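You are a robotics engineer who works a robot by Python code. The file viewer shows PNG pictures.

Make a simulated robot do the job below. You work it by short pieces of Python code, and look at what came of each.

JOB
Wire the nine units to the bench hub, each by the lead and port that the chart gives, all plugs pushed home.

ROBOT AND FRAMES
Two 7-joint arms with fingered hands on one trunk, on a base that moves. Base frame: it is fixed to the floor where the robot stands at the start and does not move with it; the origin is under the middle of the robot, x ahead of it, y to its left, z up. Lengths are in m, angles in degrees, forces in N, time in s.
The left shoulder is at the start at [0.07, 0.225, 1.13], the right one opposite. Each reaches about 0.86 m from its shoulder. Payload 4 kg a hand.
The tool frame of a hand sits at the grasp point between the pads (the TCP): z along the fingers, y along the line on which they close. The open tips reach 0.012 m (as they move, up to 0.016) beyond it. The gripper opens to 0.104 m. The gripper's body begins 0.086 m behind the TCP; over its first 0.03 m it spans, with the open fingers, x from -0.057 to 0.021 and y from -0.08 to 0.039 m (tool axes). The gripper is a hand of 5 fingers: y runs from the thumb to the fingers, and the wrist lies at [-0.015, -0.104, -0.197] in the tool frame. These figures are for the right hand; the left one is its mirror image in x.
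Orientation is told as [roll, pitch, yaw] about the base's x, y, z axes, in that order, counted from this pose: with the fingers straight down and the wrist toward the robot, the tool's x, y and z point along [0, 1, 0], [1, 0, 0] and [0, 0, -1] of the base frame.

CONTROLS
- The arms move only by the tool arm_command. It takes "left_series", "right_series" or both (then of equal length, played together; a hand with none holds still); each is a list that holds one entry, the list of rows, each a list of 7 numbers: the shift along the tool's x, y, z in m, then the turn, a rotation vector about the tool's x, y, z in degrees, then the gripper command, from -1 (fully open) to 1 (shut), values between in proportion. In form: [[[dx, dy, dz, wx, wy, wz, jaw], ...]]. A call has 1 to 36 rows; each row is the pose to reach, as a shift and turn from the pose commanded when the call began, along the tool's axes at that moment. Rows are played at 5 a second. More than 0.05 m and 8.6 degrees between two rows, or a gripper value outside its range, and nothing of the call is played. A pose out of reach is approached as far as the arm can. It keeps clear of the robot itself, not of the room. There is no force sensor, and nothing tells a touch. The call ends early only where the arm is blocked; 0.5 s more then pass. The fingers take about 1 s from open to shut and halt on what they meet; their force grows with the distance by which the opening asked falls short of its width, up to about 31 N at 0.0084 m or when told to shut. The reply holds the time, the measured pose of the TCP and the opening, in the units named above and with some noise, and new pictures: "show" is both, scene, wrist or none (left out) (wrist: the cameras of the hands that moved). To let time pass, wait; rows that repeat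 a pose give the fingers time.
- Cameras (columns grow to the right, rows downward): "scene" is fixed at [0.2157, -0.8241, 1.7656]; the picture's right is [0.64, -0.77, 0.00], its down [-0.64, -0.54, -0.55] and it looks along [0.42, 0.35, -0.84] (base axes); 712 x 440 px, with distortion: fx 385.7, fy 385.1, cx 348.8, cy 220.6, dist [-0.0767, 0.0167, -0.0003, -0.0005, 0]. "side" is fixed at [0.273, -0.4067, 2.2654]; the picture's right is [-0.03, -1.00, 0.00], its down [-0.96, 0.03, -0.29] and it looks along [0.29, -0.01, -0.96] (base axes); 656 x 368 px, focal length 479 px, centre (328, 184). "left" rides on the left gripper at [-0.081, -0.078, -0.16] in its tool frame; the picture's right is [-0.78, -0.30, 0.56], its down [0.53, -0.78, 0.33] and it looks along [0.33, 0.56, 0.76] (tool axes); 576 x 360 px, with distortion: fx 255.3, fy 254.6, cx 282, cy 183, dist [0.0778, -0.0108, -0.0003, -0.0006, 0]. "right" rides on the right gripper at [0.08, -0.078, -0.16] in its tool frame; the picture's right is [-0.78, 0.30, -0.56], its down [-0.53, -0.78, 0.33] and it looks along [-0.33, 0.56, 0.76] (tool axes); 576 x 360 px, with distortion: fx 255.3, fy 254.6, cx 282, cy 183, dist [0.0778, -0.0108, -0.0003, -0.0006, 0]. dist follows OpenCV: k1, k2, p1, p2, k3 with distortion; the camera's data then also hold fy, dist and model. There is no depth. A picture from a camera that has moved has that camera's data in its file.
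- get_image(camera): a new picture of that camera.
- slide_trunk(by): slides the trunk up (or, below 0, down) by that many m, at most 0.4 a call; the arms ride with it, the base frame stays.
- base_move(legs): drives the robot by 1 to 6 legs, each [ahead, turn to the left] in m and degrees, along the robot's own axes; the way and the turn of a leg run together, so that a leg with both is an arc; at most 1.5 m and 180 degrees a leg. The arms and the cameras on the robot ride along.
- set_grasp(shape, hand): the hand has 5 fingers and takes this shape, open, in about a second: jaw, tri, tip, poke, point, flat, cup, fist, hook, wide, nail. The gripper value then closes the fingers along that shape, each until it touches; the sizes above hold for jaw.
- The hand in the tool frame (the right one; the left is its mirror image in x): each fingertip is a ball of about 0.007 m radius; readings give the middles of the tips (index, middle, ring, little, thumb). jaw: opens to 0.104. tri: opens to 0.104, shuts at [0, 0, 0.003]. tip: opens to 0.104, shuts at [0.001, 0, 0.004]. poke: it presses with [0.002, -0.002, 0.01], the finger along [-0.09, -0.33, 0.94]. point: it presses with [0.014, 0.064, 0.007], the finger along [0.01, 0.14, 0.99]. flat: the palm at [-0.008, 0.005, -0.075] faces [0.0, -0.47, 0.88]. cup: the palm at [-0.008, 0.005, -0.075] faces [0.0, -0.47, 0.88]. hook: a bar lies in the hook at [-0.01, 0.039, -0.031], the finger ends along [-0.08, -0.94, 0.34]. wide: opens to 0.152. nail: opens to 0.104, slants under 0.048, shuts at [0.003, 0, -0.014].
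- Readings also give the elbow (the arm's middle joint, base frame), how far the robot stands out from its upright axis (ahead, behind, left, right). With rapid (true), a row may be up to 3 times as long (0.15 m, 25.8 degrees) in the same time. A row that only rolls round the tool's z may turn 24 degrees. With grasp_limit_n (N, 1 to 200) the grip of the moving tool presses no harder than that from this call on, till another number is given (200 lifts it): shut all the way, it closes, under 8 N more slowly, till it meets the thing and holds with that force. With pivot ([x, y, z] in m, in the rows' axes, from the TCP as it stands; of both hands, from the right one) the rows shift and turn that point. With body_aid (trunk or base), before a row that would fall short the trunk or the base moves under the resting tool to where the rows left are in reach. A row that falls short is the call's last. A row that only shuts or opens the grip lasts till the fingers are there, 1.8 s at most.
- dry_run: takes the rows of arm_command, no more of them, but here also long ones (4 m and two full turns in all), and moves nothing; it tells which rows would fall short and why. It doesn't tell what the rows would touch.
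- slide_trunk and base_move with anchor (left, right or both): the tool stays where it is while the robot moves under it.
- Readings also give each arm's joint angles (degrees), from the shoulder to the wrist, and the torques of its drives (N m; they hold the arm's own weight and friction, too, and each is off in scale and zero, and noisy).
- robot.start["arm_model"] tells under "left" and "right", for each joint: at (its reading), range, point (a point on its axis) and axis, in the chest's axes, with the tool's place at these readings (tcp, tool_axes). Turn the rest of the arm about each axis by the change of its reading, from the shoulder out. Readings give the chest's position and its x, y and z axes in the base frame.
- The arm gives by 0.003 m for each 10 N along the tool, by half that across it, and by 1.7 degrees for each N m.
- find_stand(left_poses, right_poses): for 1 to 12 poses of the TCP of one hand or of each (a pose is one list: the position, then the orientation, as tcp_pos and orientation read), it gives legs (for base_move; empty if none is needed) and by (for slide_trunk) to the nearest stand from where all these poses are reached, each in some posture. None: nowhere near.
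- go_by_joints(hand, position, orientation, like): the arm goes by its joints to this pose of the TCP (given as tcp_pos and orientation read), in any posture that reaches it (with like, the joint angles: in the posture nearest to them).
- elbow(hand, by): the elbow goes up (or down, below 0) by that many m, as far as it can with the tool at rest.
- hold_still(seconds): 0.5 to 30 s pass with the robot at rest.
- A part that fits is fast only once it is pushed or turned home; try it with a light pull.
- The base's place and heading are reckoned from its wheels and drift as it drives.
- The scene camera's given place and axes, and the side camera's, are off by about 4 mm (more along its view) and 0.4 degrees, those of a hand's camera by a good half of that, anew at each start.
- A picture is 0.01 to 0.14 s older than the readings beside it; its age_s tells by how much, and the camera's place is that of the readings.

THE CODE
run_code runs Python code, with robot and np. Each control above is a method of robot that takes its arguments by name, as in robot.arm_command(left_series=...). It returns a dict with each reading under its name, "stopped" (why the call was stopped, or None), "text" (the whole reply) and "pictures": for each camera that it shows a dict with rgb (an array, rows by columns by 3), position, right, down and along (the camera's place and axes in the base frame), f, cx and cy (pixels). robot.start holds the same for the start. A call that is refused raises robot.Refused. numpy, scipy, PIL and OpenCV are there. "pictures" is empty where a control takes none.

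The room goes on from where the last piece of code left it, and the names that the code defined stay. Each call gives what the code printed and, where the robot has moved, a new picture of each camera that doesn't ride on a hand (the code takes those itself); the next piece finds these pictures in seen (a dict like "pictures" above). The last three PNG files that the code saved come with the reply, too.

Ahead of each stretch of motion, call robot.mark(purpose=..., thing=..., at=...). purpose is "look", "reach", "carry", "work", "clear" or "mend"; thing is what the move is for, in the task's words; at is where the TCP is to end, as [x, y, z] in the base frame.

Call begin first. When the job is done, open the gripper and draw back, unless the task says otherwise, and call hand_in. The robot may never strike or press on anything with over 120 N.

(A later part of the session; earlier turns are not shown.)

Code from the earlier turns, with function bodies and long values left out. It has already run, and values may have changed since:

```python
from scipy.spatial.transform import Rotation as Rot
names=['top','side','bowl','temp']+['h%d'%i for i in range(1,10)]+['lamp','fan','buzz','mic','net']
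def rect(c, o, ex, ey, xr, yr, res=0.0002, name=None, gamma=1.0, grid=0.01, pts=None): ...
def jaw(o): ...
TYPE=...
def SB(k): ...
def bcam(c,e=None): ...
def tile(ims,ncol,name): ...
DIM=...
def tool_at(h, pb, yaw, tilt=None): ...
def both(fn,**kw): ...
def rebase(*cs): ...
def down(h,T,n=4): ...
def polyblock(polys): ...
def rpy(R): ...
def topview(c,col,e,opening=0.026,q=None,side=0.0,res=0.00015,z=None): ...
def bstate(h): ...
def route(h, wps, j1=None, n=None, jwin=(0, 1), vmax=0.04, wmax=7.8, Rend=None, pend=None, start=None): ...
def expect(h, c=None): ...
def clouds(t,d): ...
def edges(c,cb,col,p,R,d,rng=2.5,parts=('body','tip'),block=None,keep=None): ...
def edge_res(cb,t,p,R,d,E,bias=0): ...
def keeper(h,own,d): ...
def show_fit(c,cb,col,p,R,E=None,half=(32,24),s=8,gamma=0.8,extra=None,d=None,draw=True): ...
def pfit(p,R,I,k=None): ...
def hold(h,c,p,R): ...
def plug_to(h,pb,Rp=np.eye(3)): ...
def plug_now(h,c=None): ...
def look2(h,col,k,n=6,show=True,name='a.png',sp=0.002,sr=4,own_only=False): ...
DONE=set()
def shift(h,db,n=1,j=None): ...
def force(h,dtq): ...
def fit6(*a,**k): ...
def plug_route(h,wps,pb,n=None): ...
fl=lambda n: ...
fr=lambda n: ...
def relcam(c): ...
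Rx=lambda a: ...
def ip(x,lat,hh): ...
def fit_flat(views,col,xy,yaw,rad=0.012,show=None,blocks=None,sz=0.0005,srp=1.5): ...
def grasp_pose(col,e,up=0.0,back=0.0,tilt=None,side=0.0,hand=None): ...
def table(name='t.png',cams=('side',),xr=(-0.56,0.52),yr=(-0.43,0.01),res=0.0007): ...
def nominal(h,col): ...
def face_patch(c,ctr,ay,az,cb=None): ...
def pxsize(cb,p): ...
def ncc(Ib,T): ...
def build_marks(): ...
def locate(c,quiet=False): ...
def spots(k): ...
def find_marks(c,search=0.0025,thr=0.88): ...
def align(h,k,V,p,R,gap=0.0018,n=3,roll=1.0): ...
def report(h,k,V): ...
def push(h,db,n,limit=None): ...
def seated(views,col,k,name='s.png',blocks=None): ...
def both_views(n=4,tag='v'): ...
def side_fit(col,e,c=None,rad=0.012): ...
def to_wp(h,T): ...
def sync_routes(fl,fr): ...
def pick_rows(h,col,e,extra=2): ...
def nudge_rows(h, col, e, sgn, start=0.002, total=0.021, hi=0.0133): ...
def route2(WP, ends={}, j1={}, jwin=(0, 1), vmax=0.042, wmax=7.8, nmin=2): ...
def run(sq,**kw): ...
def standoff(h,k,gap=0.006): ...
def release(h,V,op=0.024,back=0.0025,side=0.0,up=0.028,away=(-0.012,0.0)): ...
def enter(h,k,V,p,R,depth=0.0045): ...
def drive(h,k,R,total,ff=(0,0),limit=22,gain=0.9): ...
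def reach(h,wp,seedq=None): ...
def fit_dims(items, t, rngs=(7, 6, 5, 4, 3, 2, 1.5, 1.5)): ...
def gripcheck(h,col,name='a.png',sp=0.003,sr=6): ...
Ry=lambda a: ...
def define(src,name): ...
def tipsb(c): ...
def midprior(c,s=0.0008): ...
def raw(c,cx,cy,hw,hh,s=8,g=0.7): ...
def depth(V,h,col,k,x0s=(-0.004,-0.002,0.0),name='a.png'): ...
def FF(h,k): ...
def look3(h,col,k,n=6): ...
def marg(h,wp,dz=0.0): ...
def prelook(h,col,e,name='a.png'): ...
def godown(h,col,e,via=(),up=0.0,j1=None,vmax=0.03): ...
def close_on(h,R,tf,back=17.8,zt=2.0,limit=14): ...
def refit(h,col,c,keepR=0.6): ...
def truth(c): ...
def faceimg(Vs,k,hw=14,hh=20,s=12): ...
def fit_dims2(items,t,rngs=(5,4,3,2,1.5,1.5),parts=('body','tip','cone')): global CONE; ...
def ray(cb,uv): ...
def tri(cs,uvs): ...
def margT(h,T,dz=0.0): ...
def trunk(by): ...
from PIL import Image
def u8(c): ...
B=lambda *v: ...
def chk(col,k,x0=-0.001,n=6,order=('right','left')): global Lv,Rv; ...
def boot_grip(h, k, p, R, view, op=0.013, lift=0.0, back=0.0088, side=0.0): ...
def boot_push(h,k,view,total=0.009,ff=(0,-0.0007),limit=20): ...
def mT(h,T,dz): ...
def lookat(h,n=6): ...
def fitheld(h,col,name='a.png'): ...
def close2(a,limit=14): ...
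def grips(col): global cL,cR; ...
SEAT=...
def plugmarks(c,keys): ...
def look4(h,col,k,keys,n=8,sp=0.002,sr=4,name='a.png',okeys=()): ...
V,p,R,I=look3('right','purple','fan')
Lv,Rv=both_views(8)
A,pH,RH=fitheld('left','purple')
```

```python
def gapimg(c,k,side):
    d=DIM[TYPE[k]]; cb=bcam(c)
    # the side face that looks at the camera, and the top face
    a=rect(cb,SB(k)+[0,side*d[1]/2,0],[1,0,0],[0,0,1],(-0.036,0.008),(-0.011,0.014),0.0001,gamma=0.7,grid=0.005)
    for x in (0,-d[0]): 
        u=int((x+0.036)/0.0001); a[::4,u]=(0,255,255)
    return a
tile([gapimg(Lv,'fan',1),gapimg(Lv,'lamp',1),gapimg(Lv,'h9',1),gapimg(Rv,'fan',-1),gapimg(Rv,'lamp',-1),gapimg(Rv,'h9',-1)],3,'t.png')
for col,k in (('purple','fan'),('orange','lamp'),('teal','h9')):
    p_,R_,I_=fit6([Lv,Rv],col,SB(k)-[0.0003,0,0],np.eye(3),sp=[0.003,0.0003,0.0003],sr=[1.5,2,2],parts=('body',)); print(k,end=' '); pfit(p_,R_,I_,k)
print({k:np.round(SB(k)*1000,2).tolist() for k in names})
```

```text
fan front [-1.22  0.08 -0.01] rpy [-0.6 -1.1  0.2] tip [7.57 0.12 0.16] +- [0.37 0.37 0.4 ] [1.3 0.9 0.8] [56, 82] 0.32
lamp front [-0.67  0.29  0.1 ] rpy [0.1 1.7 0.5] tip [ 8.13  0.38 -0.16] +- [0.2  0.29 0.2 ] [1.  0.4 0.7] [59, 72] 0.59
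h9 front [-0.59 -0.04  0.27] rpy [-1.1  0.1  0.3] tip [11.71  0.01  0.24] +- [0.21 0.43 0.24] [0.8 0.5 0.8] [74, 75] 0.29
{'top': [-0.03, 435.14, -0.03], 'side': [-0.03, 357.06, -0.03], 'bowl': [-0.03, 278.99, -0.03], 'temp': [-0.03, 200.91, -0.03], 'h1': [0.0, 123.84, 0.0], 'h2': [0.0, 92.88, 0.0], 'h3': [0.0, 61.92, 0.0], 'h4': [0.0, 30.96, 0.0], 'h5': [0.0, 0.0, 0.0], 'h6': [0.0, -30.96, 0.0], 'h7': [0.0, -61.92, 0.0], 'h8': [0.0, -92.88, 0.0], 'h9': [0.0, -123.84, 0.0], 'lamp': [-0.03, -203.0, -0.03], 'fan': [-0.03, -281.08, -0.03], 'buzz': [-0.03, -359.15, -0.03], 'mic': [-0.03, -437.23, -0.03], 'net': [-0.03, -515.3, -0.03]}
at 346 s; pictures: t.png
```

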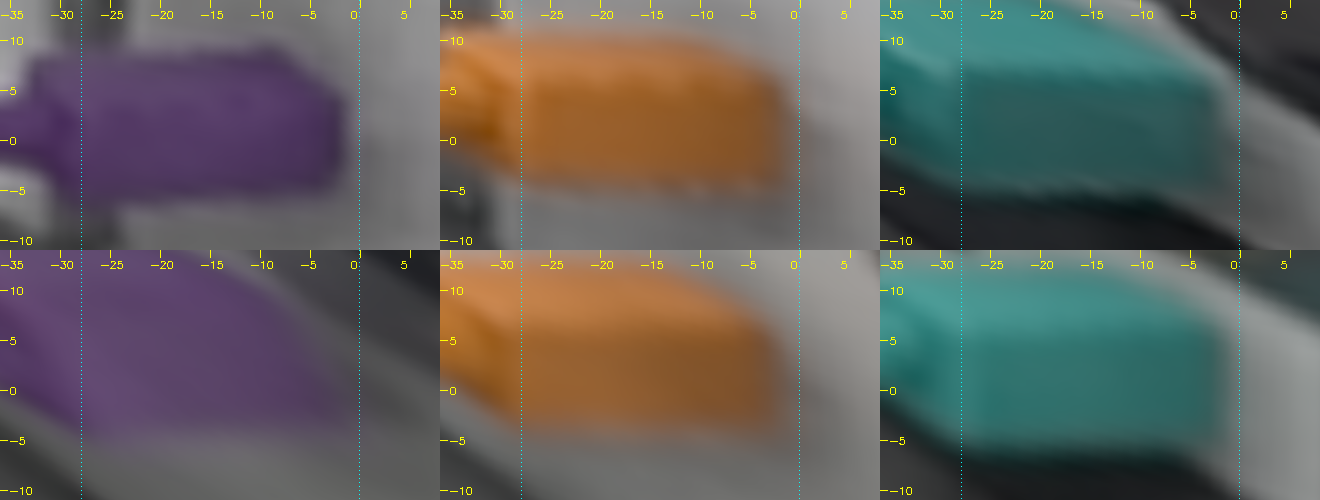

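```python
SEAT['fan']=('purple',[-0.8,0.1,0],[0,-1.5,0])
hold('left',A,pH,RH); rebase(Rv)
THING='purple lead into hub port 5'
T=standoff('left','h5'); e=to_wp('left',T); print(np.round(e,4))
def descend(sq,h,T,fs=(0.3,0.65,0.9,1.0)):
    last=sq[h][-1]
    for f in fs: sq[h].append((last[0]*(1-f)+T[0]*f,(Rot.from_rotvec(f*Rot.from_matrix(T[1]@last[1].T).as_rotvec()).as_matrix()@last[1]),last[2]))
    for o in sq:
        if o!=h: sq[o]+=[sq[o][-1]]*len(fs)
    return sq
sq=route2({'left':[(e[0]-0.004,e[1],0.026,e[3],e[4])],'right':[(-0.05,-0.225,0.04,0)]},vmax=0.02,nmin=4)
sq=descend(sq,'left',T)
robot.mark(purpose='carry',thing=THING,at=T[0].tolist())
if run(sq):
    V,p,R,I=look4('left','purple','h5',['h9','h7','lamp','h4','fan'],okeys=['h9','h7','lamp'],sp=0.003,sr=6)
    Image.fromarray(np.vstack([u8(V[0]),u8(V[1])])).resize((1152,1440),Image.LANCZOS).save('b.png')
```

```text
[-0.0389  0.0016  0.004   0.442  36.2147]
DRY 8 every row is in reach
left fingertips at the last pose, as now bent (base frame): [[0.877, -0.432, 0.835], [0.849, -0.413, 0.89], [0.859, -0.411, 0.905], [0.866, -0.411, 0.917], [0.879, -0.409, 0.835]]
right fingertips at the last pose, as now bent (base frame): [[0.843, -0.624, 0.871], [0.815, -0.643, 0.916], [0.822, -0.647, 0.933], [0.826, -0.649, 0.945], [0.838, -0.661, 0.872]]
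left t 348.0 p [ 0.8755 -0.4197  0.8372] err mm [-0.48 -0.23 -0.9 ] deg [0.1  0.14 0.27] open 0.0088 idx [-0.9 11.7  4.8] thb [  0.4 -10.7   2.8] q [81, 23, -118, 75, 78, -6, -37]
right t 348.0 p [ 0.8382 -0.642   0.8737] err mm [ 0.15 -0.4  -0.29] deg [0.16 0.48 0.11] open 0.0221 idx [-0.2 18.9  3.3] thb [  0.9 -20.    3.4] q [28, 27, -19, 85, 64, -62, -93]
   h9 [86] [-0.13  0.03]   lamp [76] [-0.13 -0.18]   h4 [110] [-0.2   0.03]   fan [74] [-0.07  0.08]
left e [-1.   0.2 -1.  -1.2  0.8 -0. ] sockets ['buzz', 'h9', 'lamp', 'h4', 'fan'] marks ['fan', 'h4', 'lamp'] 19 rms px 0.15
   h9 [82] [-0.14  0.31]   h7 [65] [0.03 0.  ]   lamp [77] [0.13 0.11]
right e [-0.6  1.1 -0.5 -1.7  0.6 -1.3] sockets ['h8', 'h9', 'h7', 'lamp'] marks ['fan', 'h4', 'h5', 'h6', 'lamp'] 23 rms px 0.11
front [-14.18  -0.48  -1.57] rpy [0.2 1.6 0.9] tip [-5.39 -0.34 -1.82] +- [0.36 0.62 0.44] [3.5 0.7 1. ] [32, 30] 0.29
tips [[-23.5, -10.6, 3.0], [-23.6, 11.9, 4.4]]
at 348 s; pictures: scene, side, a.png, b.png
```

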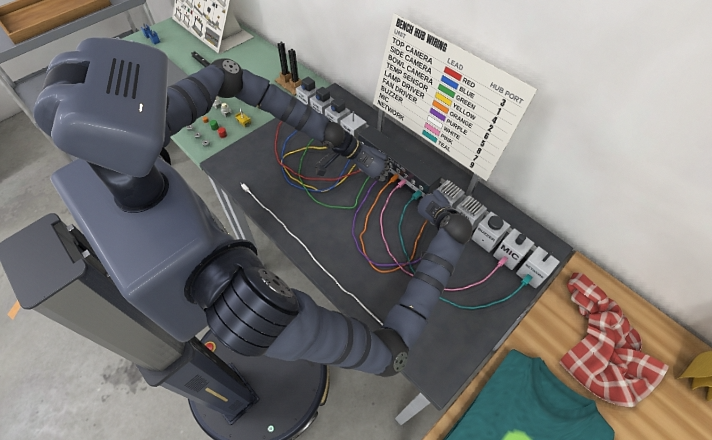

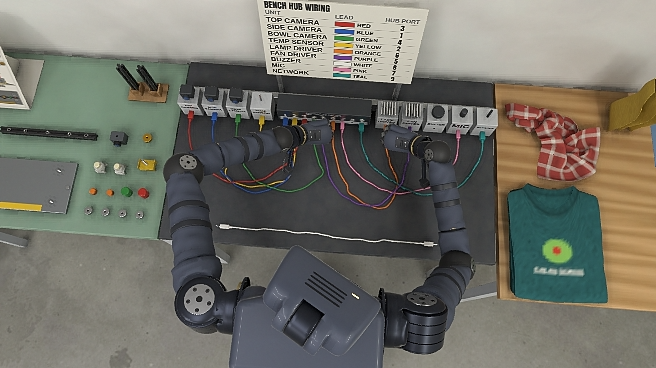

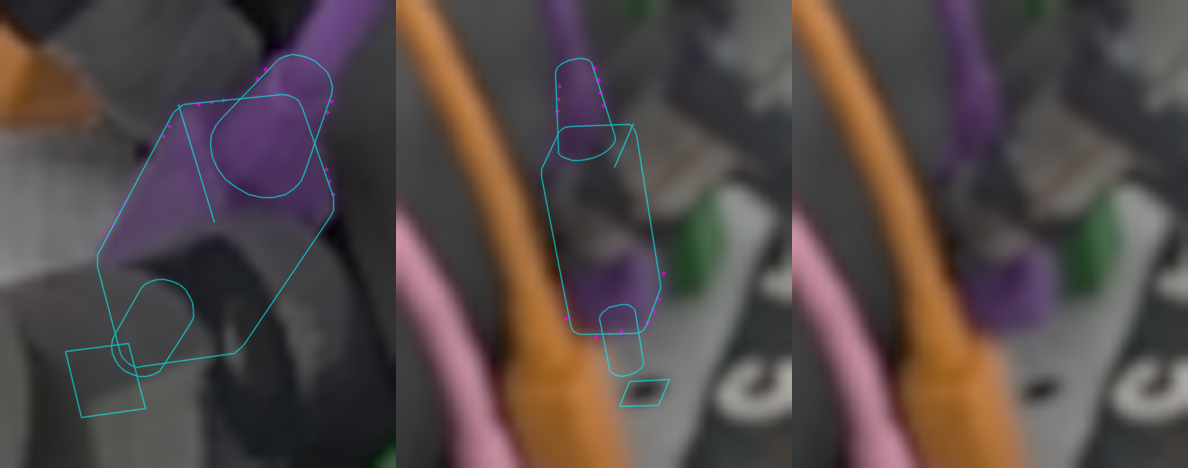

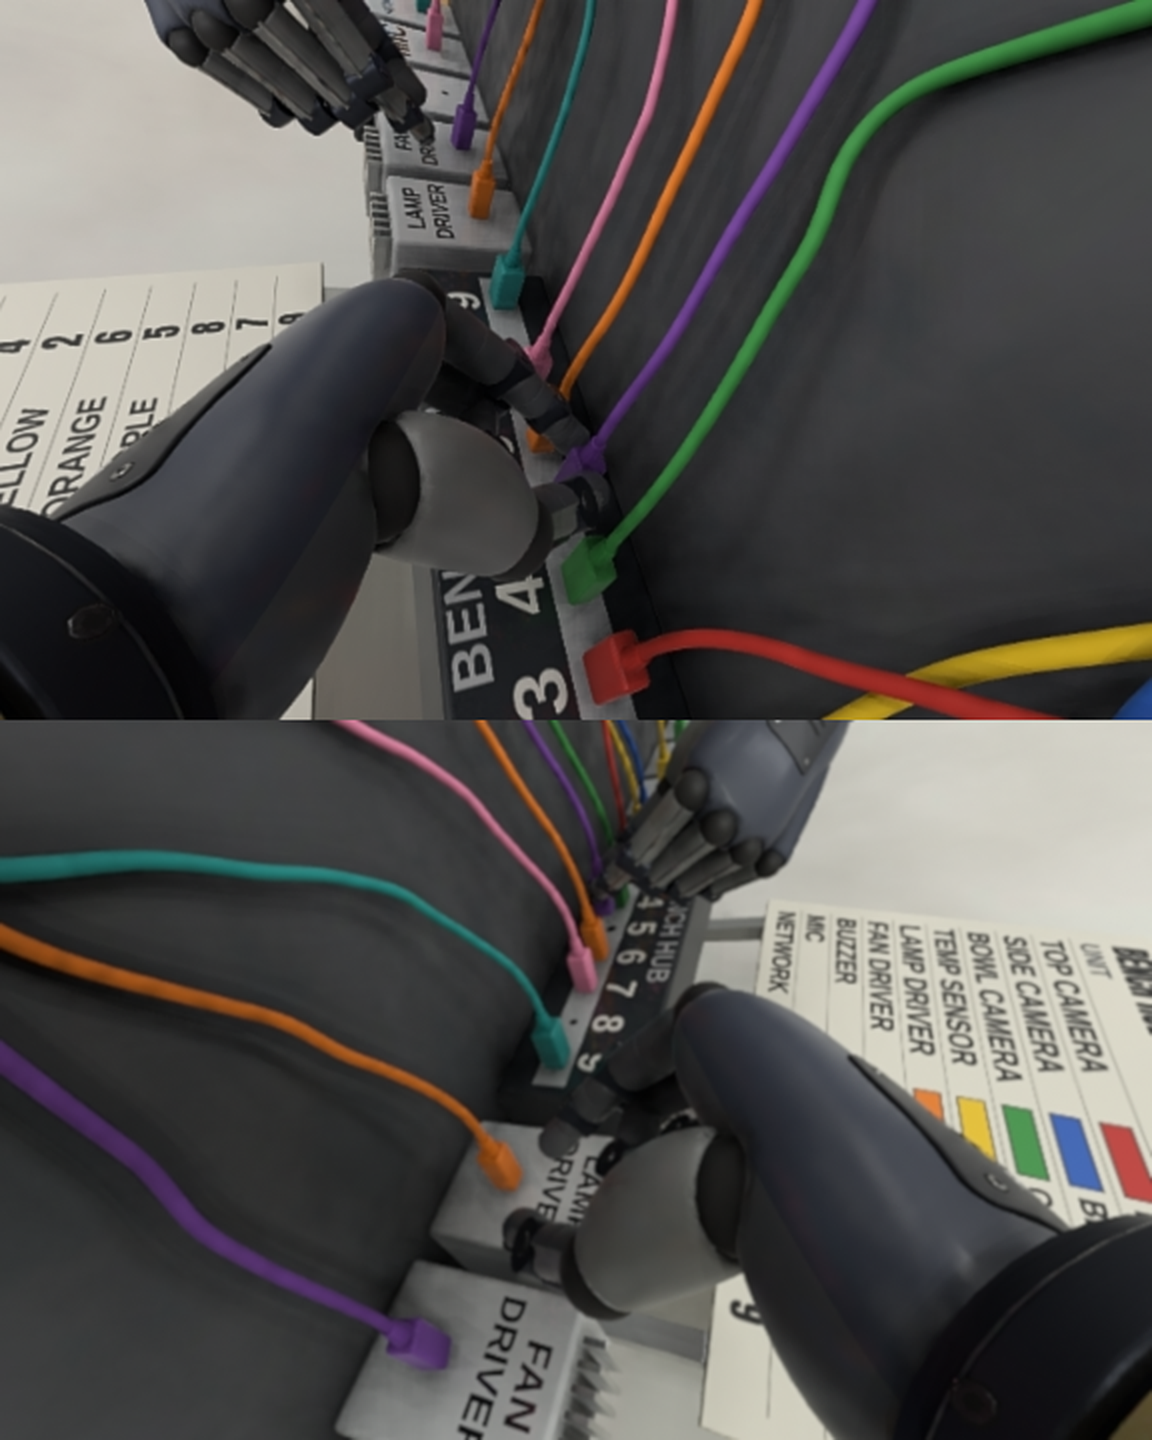

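```python
K5=dict(keys=['h9','h7','lamp','h4','fan'],okeys=['h9','h7','lamp','fan'])
align('left','h5',V,p,R,gap=0.0022,roll=0)
V,p,R,I=look4('left','purple','h5',**K5)
```

```text
left t 348.8 p [ 0.8785 -0.4187  0.8393] err mm [-1.08  0.8   1.05] deg [-0.12  0.1  -0.16] open 0.0088 idx [-0.9 11.7  4.8] thb [  0.4 -10.7   2.8] q [81, 23, -119, 75, 82, -4, -41]
   h9 [85] [-0.2   0.11]   lamp [75] [-0.22 -0.08]   h4 [108] [-0.34 -0.01]   fan [74] [-0.13 -0.04]
left e [-0.6 -0.8 -0.  -0.  -0.1 -0.1] sockets ['buzz', 'h9', 'lamp', 'h4', 'fan'] marks ['fan', 'h4', 'h6', 'lamp'] 19 rms px 0.17
   h9 [82] [-0.12  0.28]   h7 [65] [ 0.02 -0.17]
right e [-0.6  0.9 -0.6 -1.6 -0.3 -1.1] sockets ['h8', 'h9', 'h7'] marks ['fan', 'h4', 'h5', 'h6', 'lamp'] 23 rms px 0.11
front [-11.65   0.2    0.04] rpy [-0.2 -0.3  0.5] tip [-2.85  0.28  0.09] +- [0.39 0.67 0.53] [3.1 0.9 1.1] [34, 29] 0.2
tips [[-23.2, -10.6, 3.0], [-23.1, 11.8, 4.6]]
at 349 s; pictures: scene, side, a.png
```

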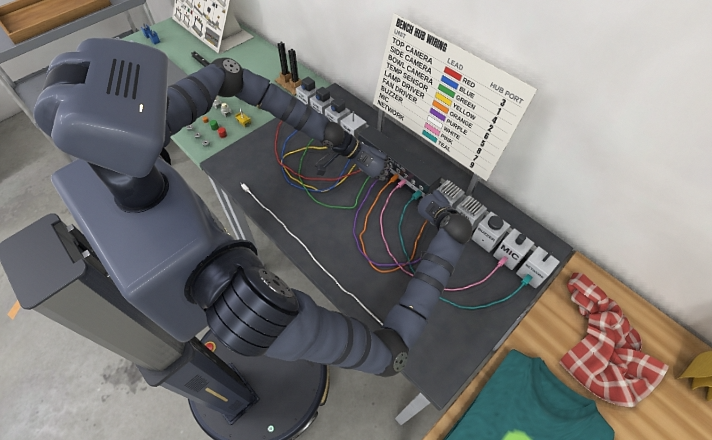

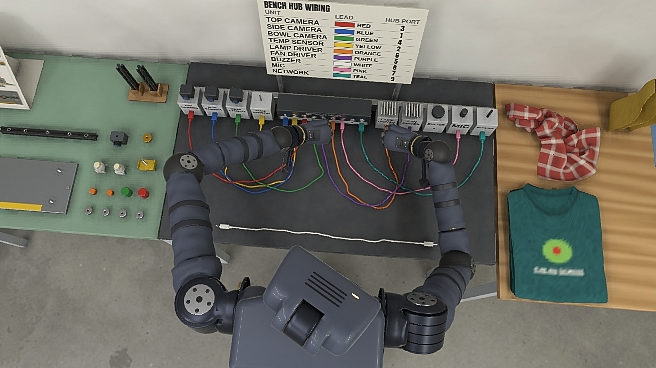

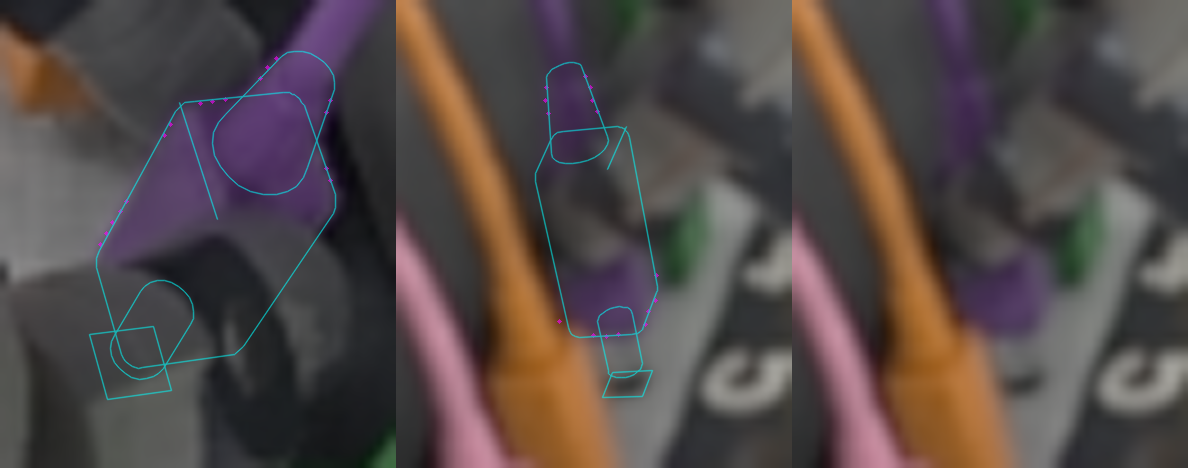

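```python
enter('left','h5',V,p,R)
V,p,R,I=look4('left','purple','h5',**K5); print(FF('left','h5'))
```

```text
left t 350.1 p [ 0.8845 -0.4209  0.8382] err mm [-2.08 -0.27  0.07] deg [-0.   -0.01 -0.07] open 0.0105 idx [-0.9 11.7  4.8] thb [-1.8 -9.7  1.8] q [79, 23, -115, 73, 94, -7, -56]
tilt [-0.0005, -0.0001, 1.0]
   h9 [89] [-0.2  -0.01]   h7 [53] [-0.07 -0.57]   lamp [78] [-0.26 -0.22]   h4 [112] [-0.32 -0.11]   fan [75] [-0.15  0.12]
left e [-0.9 -0.8 -0.4 -0.6 -0.2 -0.2] sockets ['h8', 'buzz', 'h9', 'h7', 'lamp', 'h4', 'fan'] marks ['fan', 'h4', 'h6', 'lamp'] 23 rms px 0.19
   h9 [80] [-0.17  0.21]   h7 [67] [-0.   -0.05]
right e [-0.5  0.9 -0.5 -0.4  0.  -2.1] sockets ['h8', 'h9', 'h7'] marks ['fan', 'h5', 'h6', 'lamp'] 22 rms px 0.12
front [-7.29 -0.58  0.07] rpy [-1.1  2.2  3.1] tip [ 1.5  -0.11 -0.26] +- [0.46 0.98 0.75] [3.2 1.2 1.6] [33, 23] 0.26
tips [[-22.4, -9.9, 2.9], [-23.6, 11.7, 4.2]]
(np.float64(0.0008650000000000001), -0.0007)
at 350 s; pictures: scene, side, a.png
```

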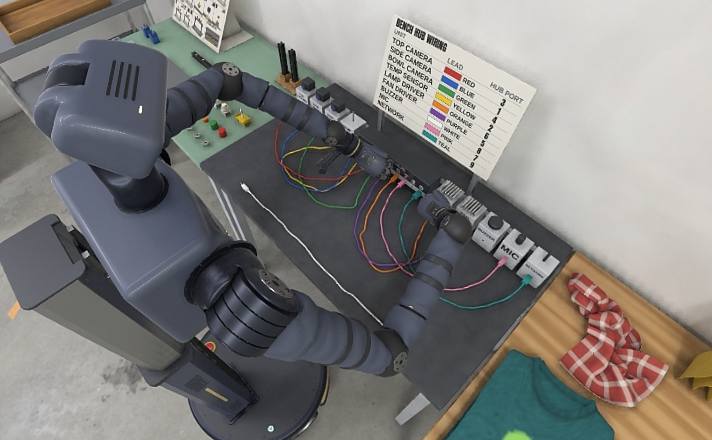

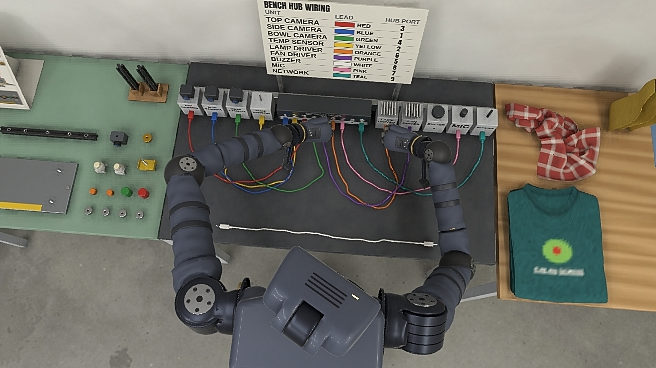

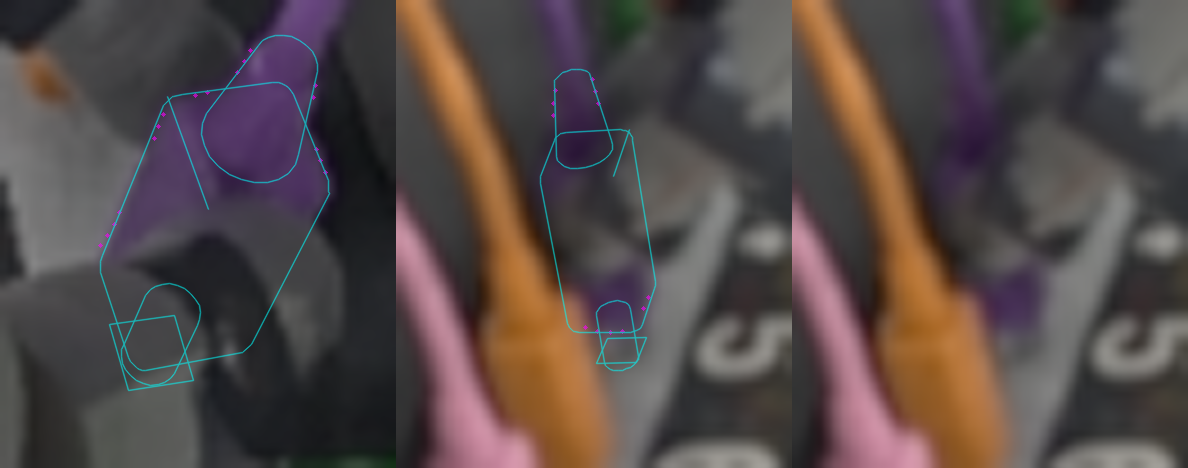

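```python
drive('left','h5',R,0.0145,(0.0007,-0.001),gain=0.75)
V,p,R,I=look3('left','purple','h5')
```

```text
left t 351.7 p [ 0.8928 -0.4222  0.8391] err mm [-8.39 -1.68  2.78] deg [-0.06  0.3  -0.49] open 0.0093 idx [-0.6 11.4  4.7] thb [-2.7 -9.5  1.7] q [74, 24, -107, 69, 100, -12, -68]
tilt [-0.0022, 0.0001, 1.0]
left e [-0.6 -0.8  0.1 -1.5  0.1 -1.3] sockets ['h8', 'buzz'] marks ['fan', 'h3', 'h4', 'lamp'] 14 rms px 0.16
right e [-1.   0.8 -0.6 -1.8  0.2 -1.5] sockets ['h8'] marks ['fan', 'h5', 'h6', 'lamp'] 23 rms px 0.13
front [-1.06  0.19  0.18] rpy [1.5 0.3 3.4] tip [7.73 0.71 0.14] +- [0.51 0.77 0.7 ] [4.  1.  1.2] [31, 16] 0.42
front [-1.02  0.19  0.17] rpy [1.5 0.3 3.4] tip [7.76 0.72 0.13] +- [0.51 0.77 0.7 ] [4.  1.  1.2] [31, 16] 0.41
front [-0.99  0.19  0.17] rpy [1.4 0.3 3.4] tip [7.8  0.72 0.12] +- [0.51 0.77 0.7 ] [4.  1.  1.2] [31, 16] 0.41
tips in plug frame [[-19.9, -9.8, 3.1], [-21.8, 11.3, 2.8]]
   by hand pose [ 2.85 -0.55 -0.19] commanded [10.2   1.76 -1.86]
at 352 s; pictures: scene, side, a.png
```

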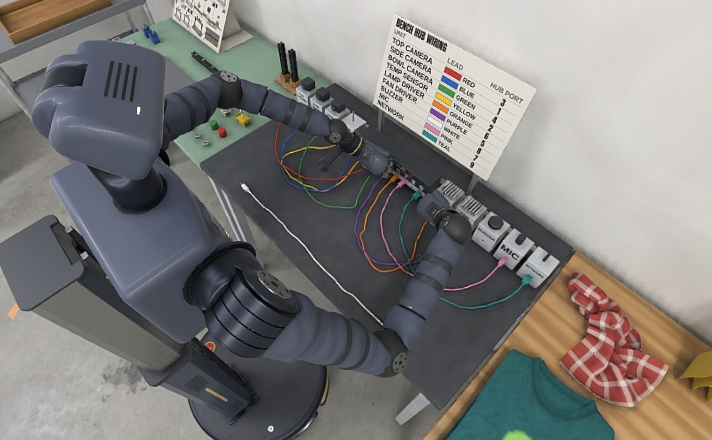

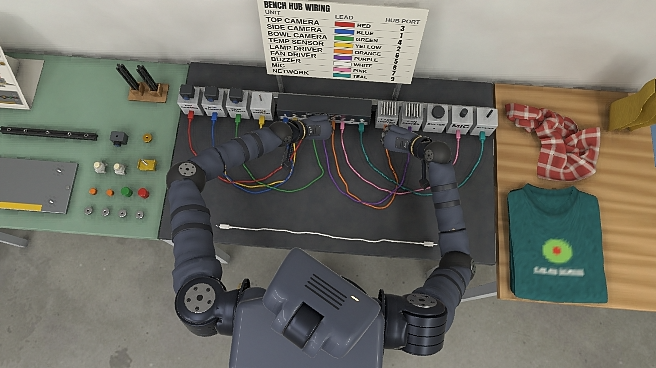

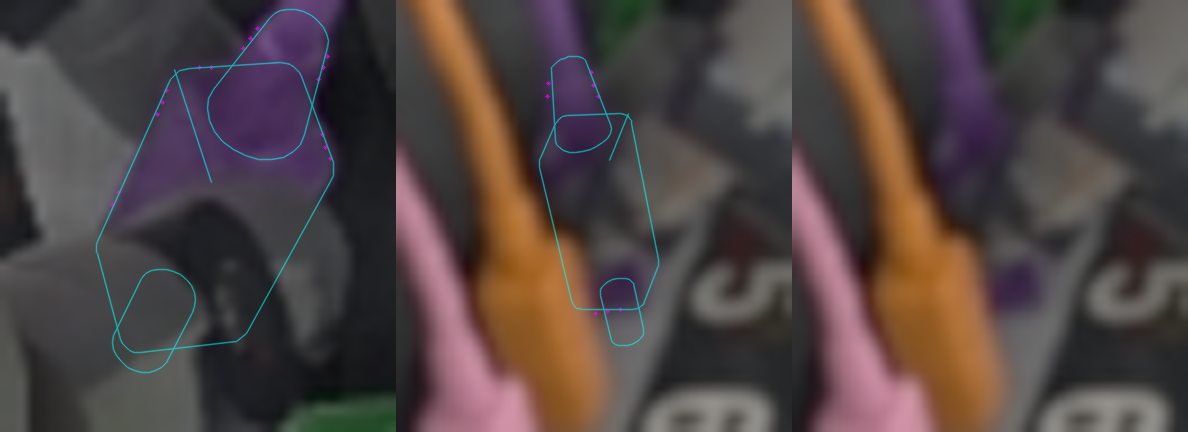

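```python
release('left',V,op=0.016,back=0.003,side=0.0,up=0.03,away=(-0.012,0))
DONE.add('h5')
Lv,Rv=both_views(8); seated([Lv,Rv],'purple','h5')
def others(lst):
    for col,k in lst:
        try:
            p_,R_,I_=fit6([Lv,Rv],col,SB(k)-[0.0007,0,0],np.eye(3),sp=[0.003,0.0005,0.0005],sr=[1.5,2,2]); print(k,end=' '); pfit(p_,R_,I_,k)
        except Exception as ex: print(k,ex)
others((('red','h3'),('green','h4'),('orange','h6'),('pink','h7'),('teal','h9'),('orange','lamp'),('purple','fan')))
tile([gapimg(Lv,'h5',1),gapimg(Lv,'h4',1),gapimg(Lv,'h6',1),gapimg(Rv,'h5',-1),gapimg(Rv,'h4',-1),gapimg(Rv,'h6',-1)],3,'c.png')
table();
```

```text
left t 353.2 p [ 0.8913 -0.4216  0.8377] err mm [ 0.6  -0.25 -0.38] deg [-0.02 -0.11 -0.07] open 0.0147 idx [-0.1 14.3  4. ] thb [ -2.2 -12.    1.9] q [77, 24, -111, 71, 96, -9, -61]
left t 354.4 p [ 0.8779 -0.4191  0.8679] err mm [-0.89  0.83 -0.18] deg [ 0.01  0.09 -0.08] open 0.0151 idx [-0.3 15.3  4.5] thb [ -1.8 -15.1   3.3] q [82, 26, -115, 78, 78, -9, -39]
left e [-1.1 -0.7 -0.4 -2.   0.  -1.9] sockets ['h8'] marks ['fan', 'h3', 'h4', 'lamp'] 17 rms px 0.11
right e [ 0.3  0.7 -0.7 -1.3 -0.3 -2. ] sockets ['h8'] marks ['fan', 'h5', 'h6', 'lamp'] 22 rms px 0.1
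front [-1.03 -0.02  0.14] rpy [ 0.1 -0.1  0.2] tip [7.77 0.02 0.16] +- [0.31 0.26 0.27] [1.2 0.4 0.4] [90, 53] 0.34
h3 front [-0.54 -0.34 -0.13] rpy [-2.5  0.9 -1.2] tip [ 9.16 -0.54 -0.27] +- [0.31 0.1  0.18] [0.4 0.3 0.1] [122, 51] 0.46
h4 front [-0.79 -0.07 -0.11] rpy [ 2.3  0.7 -1.3] tip [ 8.9  -0.29 -0.22] +- [0.33 0.23 0.27] [1.  0.4 0.4] [109, 53] 0.41
h6 front [-1.36 -0.13  0.12] rpy [-1.1 -0.3  2.5] tip [7.43 0.25 0.16] +- [0.21 0.2  0.17] [1.1 0.3 0.3] [89, 61] 0.44
h7 front [-0.54  0.03  0.28] rpy [0.5 0.  0.8] tip [12.46  0.21  0.27] +- [0.25 0.33 0.23] [1.3 0.4 0.5] [85, 66] 0.19
h9 front [-0.31 -0.3   0.05] rpy [-1.2  0.9 -0.4] tip [11.99 -0.38 -0.14] +- [0.23 0.37 0.22] [0.9 0.3 0.6] [83, 81] 0.33
lamp front [-0.57  0.22  0.31] rpy [2.5 1.5 0.4] tip [8.23 0.28 0.09] +- [0.21 0.19 0.17] [0.9 0.3 0.3] [73, 75] 0.54
fan front [-1.13  0.24  0.21] rpy [-6.5 -1.3 -0.1] tip [7.67 0.22 0.41] +- [0.38 0.18 0.3 ] [1.  0.6 0.3] [68, 99] 0.54
at 354 s; pictures: scene, side, s.png, c.png, t.png
```

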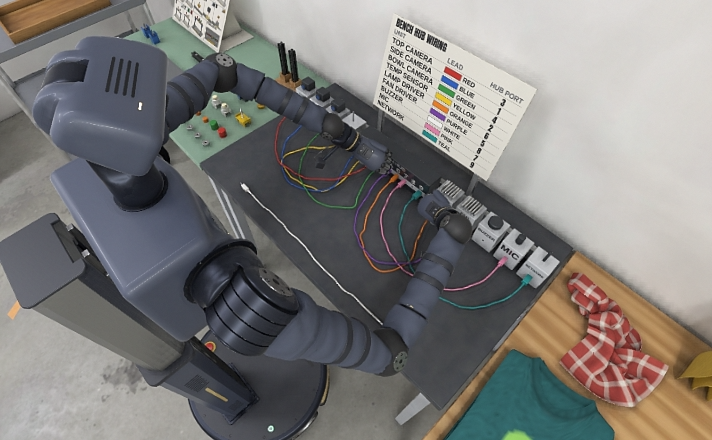

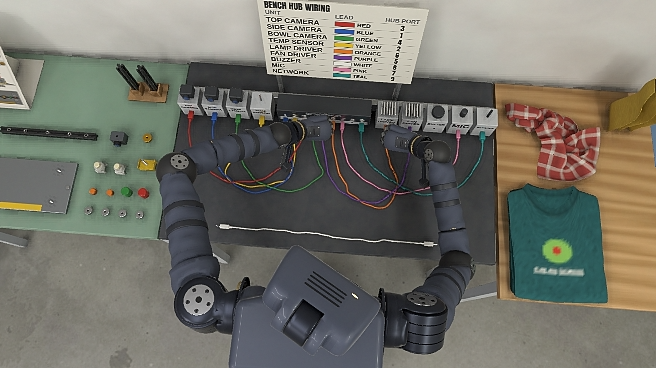

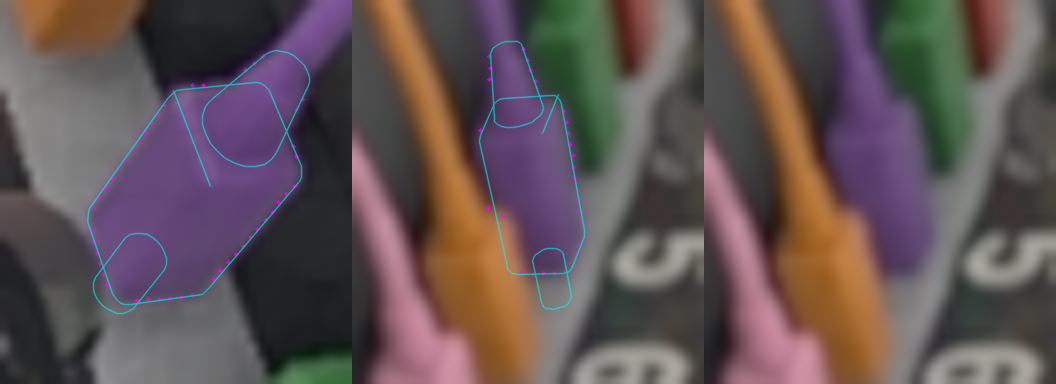

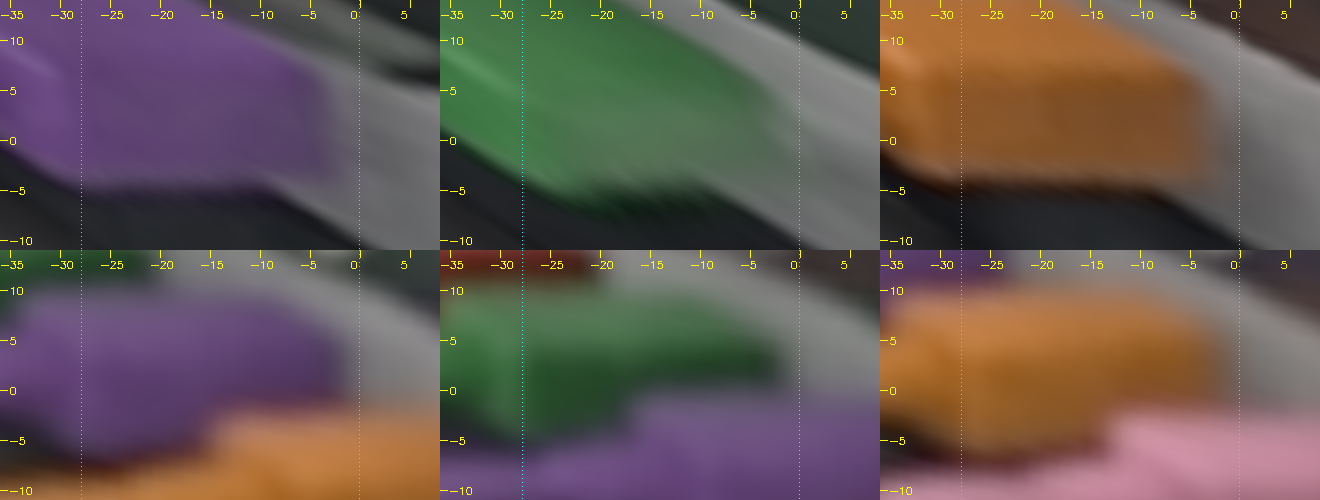

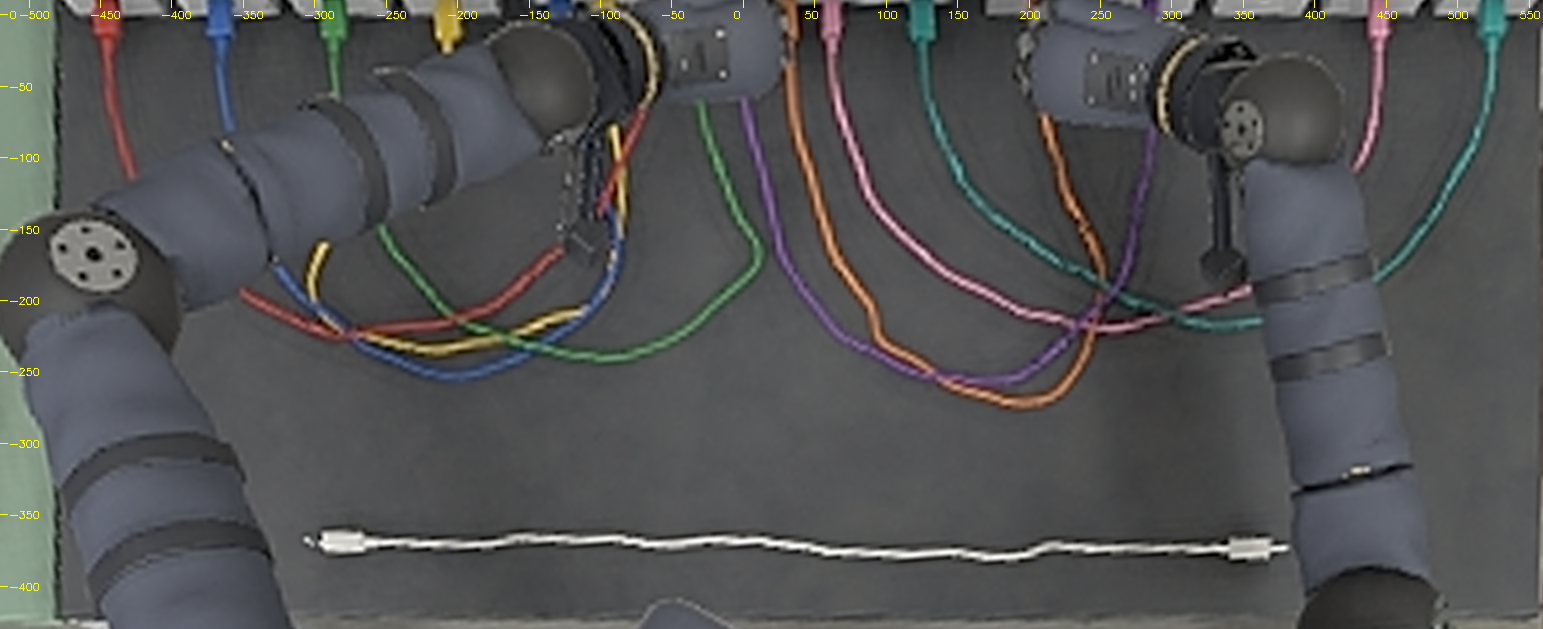

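```python
rebase(Lv); rebase(Rv)
THING='white lead'
TL=grasp_pose('white','L',back=0.004); TR=grasp_pose('white','R',back=0.001); wl=to_wp('left',TL); wr=to_wp('right',TR)
robot.mark(purpose='reach',thing=THING,at=TL[0].tolist())
WP={'left':[(-0.09,0.04,0.06,10),(-0.31,0.235,0.065,72),(wl[0],wl[1],wl[2]+0.025,wl[3]),wl],
    'right':[(-0.10,-0.245,0.07,-10),(-0.32,-0.335,0.065,-74),(wr[0],wr[1],wr[2]+0.025,wr[3]),wr]}
sq=route2(WP,j1={'left':jaw(0.026),'right':jaw(0.026)},jwin=(0.1,0.6))
print(len(sq['left']))
if run(sq):
    cR,pR,RR,tfR=prelook('right','white','R',name='a.png')
    cL,pL,RL,tfL=prelook('left','white','L',name='b.png')
```

```text
19
DRY 19 every row is in reach
left fingertips at the last pose, as now bent (base frame): [[0.596, -0.114, 0.806], [0.574, -0.141, 0.854], [0.572, -0.133, 0.87], [0.571, -0.127, 0.882], [0.566, -0.112, 0.806]]
right fingertips at the last pose, as now bent (base frame): [[0.52, -0.733, 0.805], [0.501, -0.705, 0.85], [0.498, -0.711, 0.867], [0.496, -0.715, 0.879], [0.484, -0.728, 0.806]]
left t 358.7 p [ 0.5808 -0.1157  0.8118] err mm [-0.74 -1.4   3.01] deg [ 0.04 -0.51  0.21] open 0.0227 idx [ 0.2 20.8  4.3] thb [  1.5 -20.9   2.4] q [22, 54, -83, 131, -18, -107, 62]
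right t 358.7 p [ 0.5026 -0.728   0.811 ] err mm [ 0.4  -1.89  2.21] deg [-0.26 -0.47  0.11] open 0.0263 idx [-0.1 19.2  4.1] thb [ -0.8 -20.9   2.4] q [-33, 12, -11, 132, -41, -69, 8]
right e [-0.3  0.4 -0.7 -1.1  1.2  0.2] sockets ['buzz'] marks ['buzz', 'mic', 'net'] 28 rms px 0.13
front [-374.81 -367.35  -25.33] rpy [  1.2  -0.2 -90.8] tip [-374.99 -380.35  -25.27] +- [0.55 0.97 0.37] [2.  0.5 0.6] [43] 0.3
hand off [ 0.1 -1.   2. ] tips in plug frame [[-16.0, 19.1, 1.5], [-15.9, -21.0, 3.7]]
left e [ 0.2  0.7  0.2 -0.3 -0.4  0.9] sockets [] marks ['bowl', 'side'] 15 rms px 0.04
front [-369.55  290.45  -25.32] rpy [ 0.4 -0.5 90. ] tip [-369.56  303.45  -25.2 ] +- [0.6  1.06 0.41] [2.  0.5 0.7] [35] 0.33
hand off [-0.6 -1.5  2. ] tips in plug frame [[-20.2, -21.1, 2.2], [-20.3, 20.6, 3.8]]
at 359 s; pictures: scene, side, a.png, b.png
```

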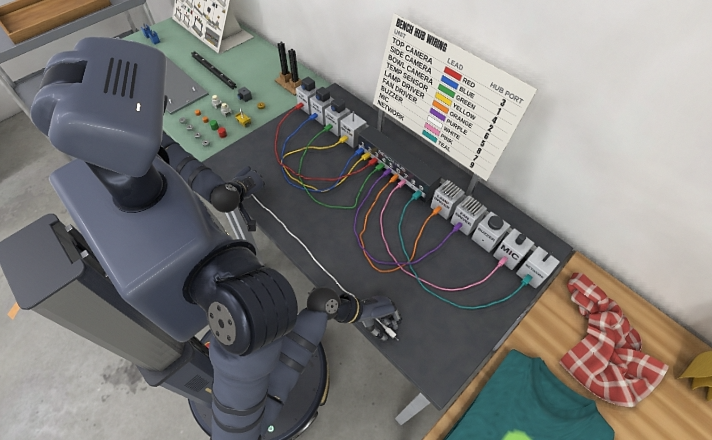

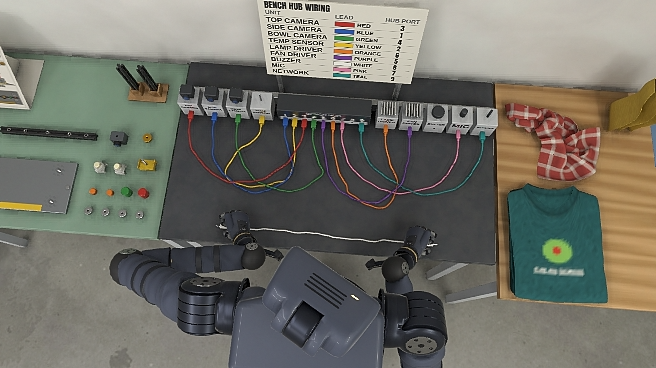

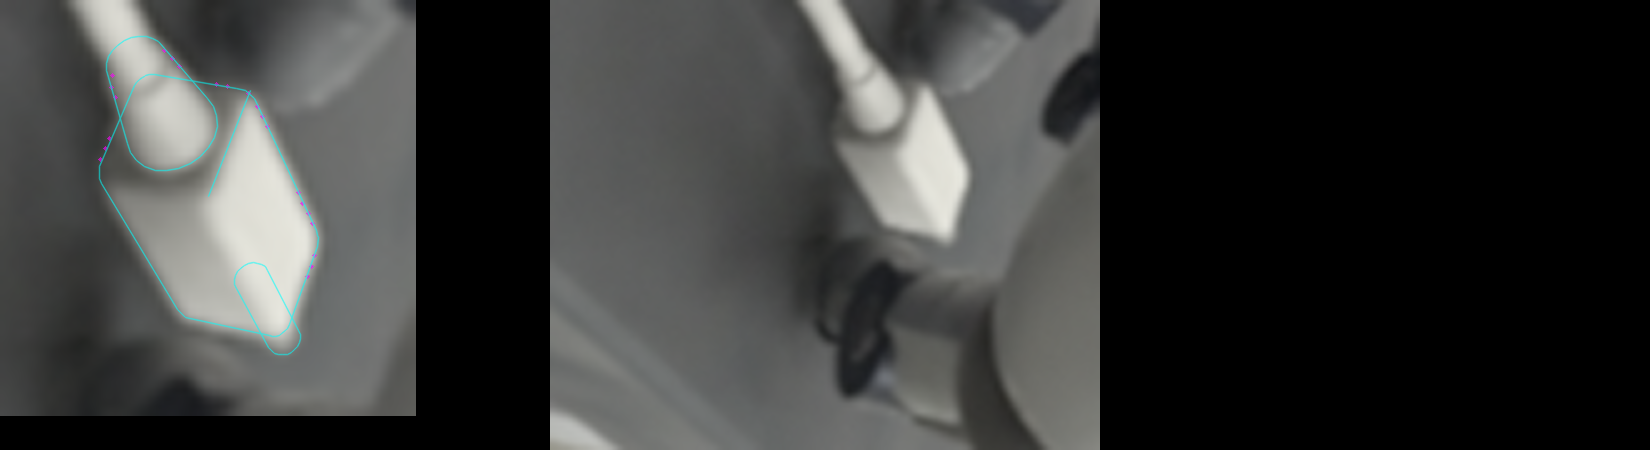

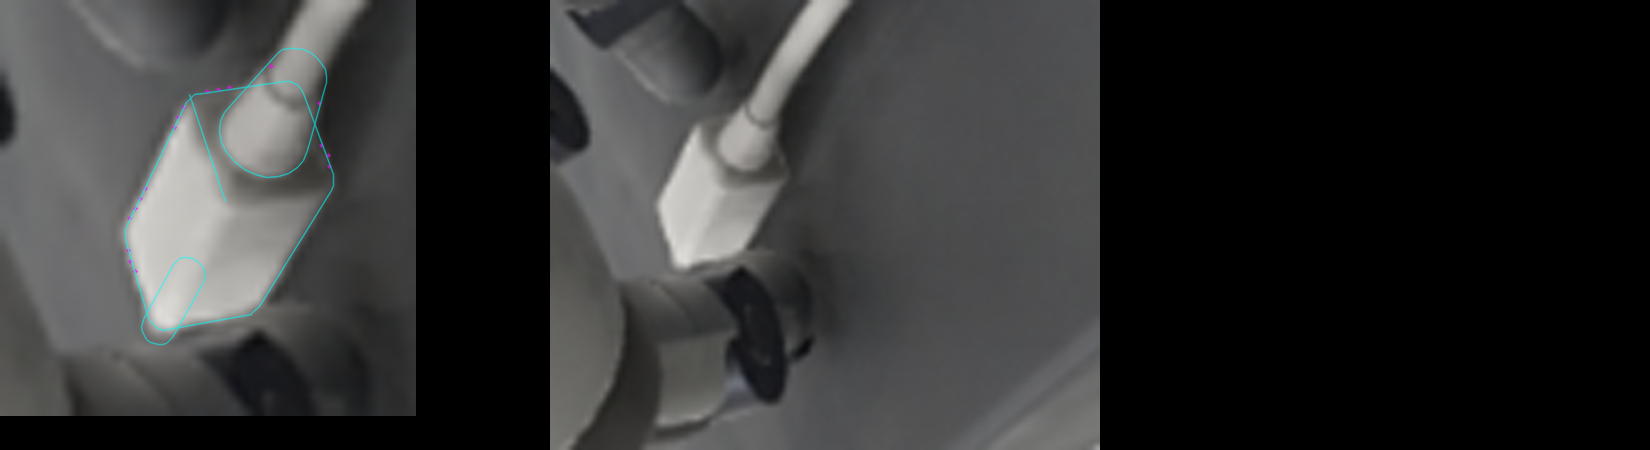

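```python
close2({'left':(RL,tfL,21.3,2.2),'right':(RR,tfR,17.5,2.2)})
grips('white')
```

```text
left t 359.8 p [ 0.5819 -0.116   0.8109] err mm [ 0.77 -0.69  2.89] deg [ 0.01 -0.71  0.01] open 0.0174 idx [-0.6 11.3  2.7] thb [ 0.  -9.9  1.1] q [22, 54, -83, 131, -18, -107, 62]
right t 359.8 p [ 0.505  -0.7285  0.8113] err mm [ 1.65 -3.81  2.9 ] deg [-0.28 -0.67  0.11] open 0.0166 idx [ 1.9 11.   3.1] thb [  0.2 -11.8   0.5] q [-33, 12, -11, 132, -42, -69, 8]
left e [-1.1  0.6 -0.6  0.4  0.7  2.3] sockets [] marks ['bowl', 'side'] 28 rms px 0.1
right e [-0.3 -0.  -0.1 -1.1  0.1  0.1] sockets ['buzz'] marks ['buzz', 'mic', 'net'] 25 rms px 0.13
left rel [-1.5  0.5  1.5] front [-368.3   288.37  -24.52] rpy [-2.2  0.4 91.2] tip [-368.58  301.36  -24.62] +- [0.83 1.49 0.64] [2.5 0.8 0.8] [31] 0.52
   tips [[-21.2, -11.5, 1.0], [-21.2, 9.7, 3.2]]
   gap 21.3
right rel [-2.8 -0.4 -1. ] front [-373.87 -367.29  -25.45] rpy [ -2.   -0.7 -90.8] tip [-374.05 -380.29  -25.29] +- [0.65 1.29 0.48] [2.  0.5 0.6] [45] 0.34
   tips [[-17.3, 11.1, 1.7], [-17.3, -11.8, 3.7]]
   gap 23.0
at 360 s; pictures: scene, side, a.png
```

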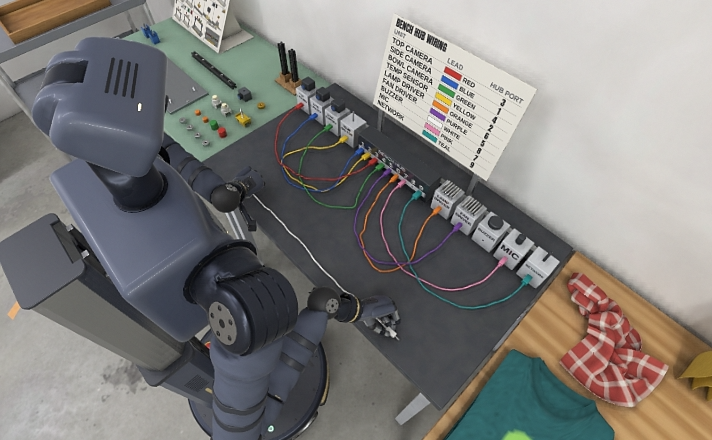

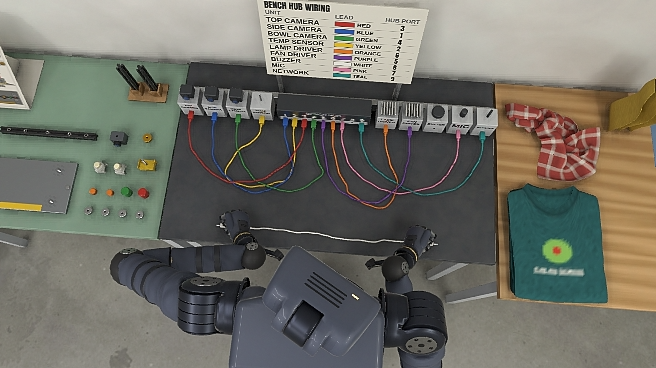

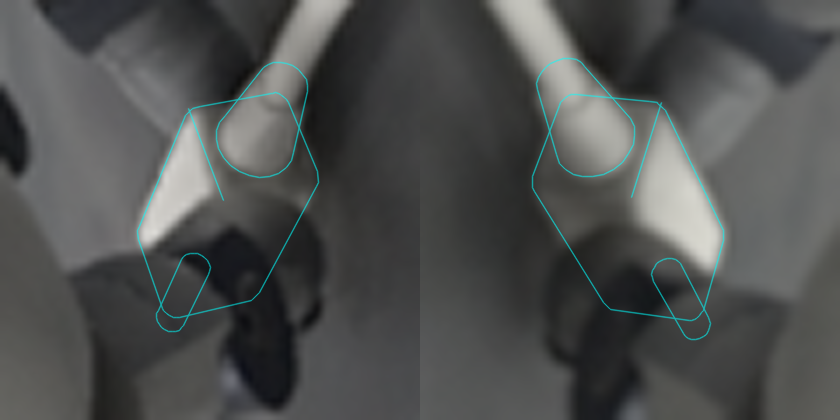

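```python
THING='white lead into the BUZZER'
T=standoff('right','buzz'); print(np.round(to_wp('right',T),4))
WP={'left':[(-0.315,0.205,0.10,74),(-0.16,-0.01,0.165,40),(-0.10,-0.11,0.085,3),(-0.055,-0.128,0.036,0)],
    'right':[(-0.32,-0.36,0.10,-77),(-0.16,-0.41,0.165,-40),(-0.10,-0.365,0.07,-3)]}
sq=route2(WP,ends={'right':T}); print(len(sq['left']))
robot.mark(purpose='carry',thing=THING,at=T[0].tolist())
KB=dict(keys=['h9','h7','lamp','fan','mic'],okeys=[])
if run(sq):
    V,p,R,I=look4('right','white','buzz',**KB,sp=0.002,sr=5)
    Image.fromarray(np.vstack([u8(V[0]),u8(V[1])])).resize((1152,1440),Image.LANCZOS).save('b.png')
```

```text
[-0.0351 -0.3598  0.0021  0.9672 39.7448]
24
DRY 24 left hand would fall short: row 6, 7 (row 6: joint 4, 6 at its end (1 is at the shoulder); short by 0.033 m and 4.0 degrees; another posture of the arm reaches the last pose; with body_aid the robot looks for a place from which the rows are in reach)
right hand would fall short: row 5, 6, 7, 8, 9 (row 5: joint 4 at its end (1 is at the shoulder); short by 0.018 m and 2.0 degrees; another posture of the arm reaches the last pose; with body_aid the robot looks for a place from which the rows are in reach)
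left fingertips at the last pose, as now bent (base frame): [[0.844, -0.558, 0.868], [0.817, -0.539, 0.916], [0.825, -0.537, 0.933], [0.829, -0.538, 0.946], [0.846, -0.537, 0.87]]
right fingertips at the last pose, as now bent (base frame): [[0.839, -0.769, 0.833], [0.809, -0.782, 0.884], [0.815, -0.787, 0.899], [0.821, -0.788, 0.911], [0.837, -0.791, 0.835]]
at 360 s; pictures: scene, side
```

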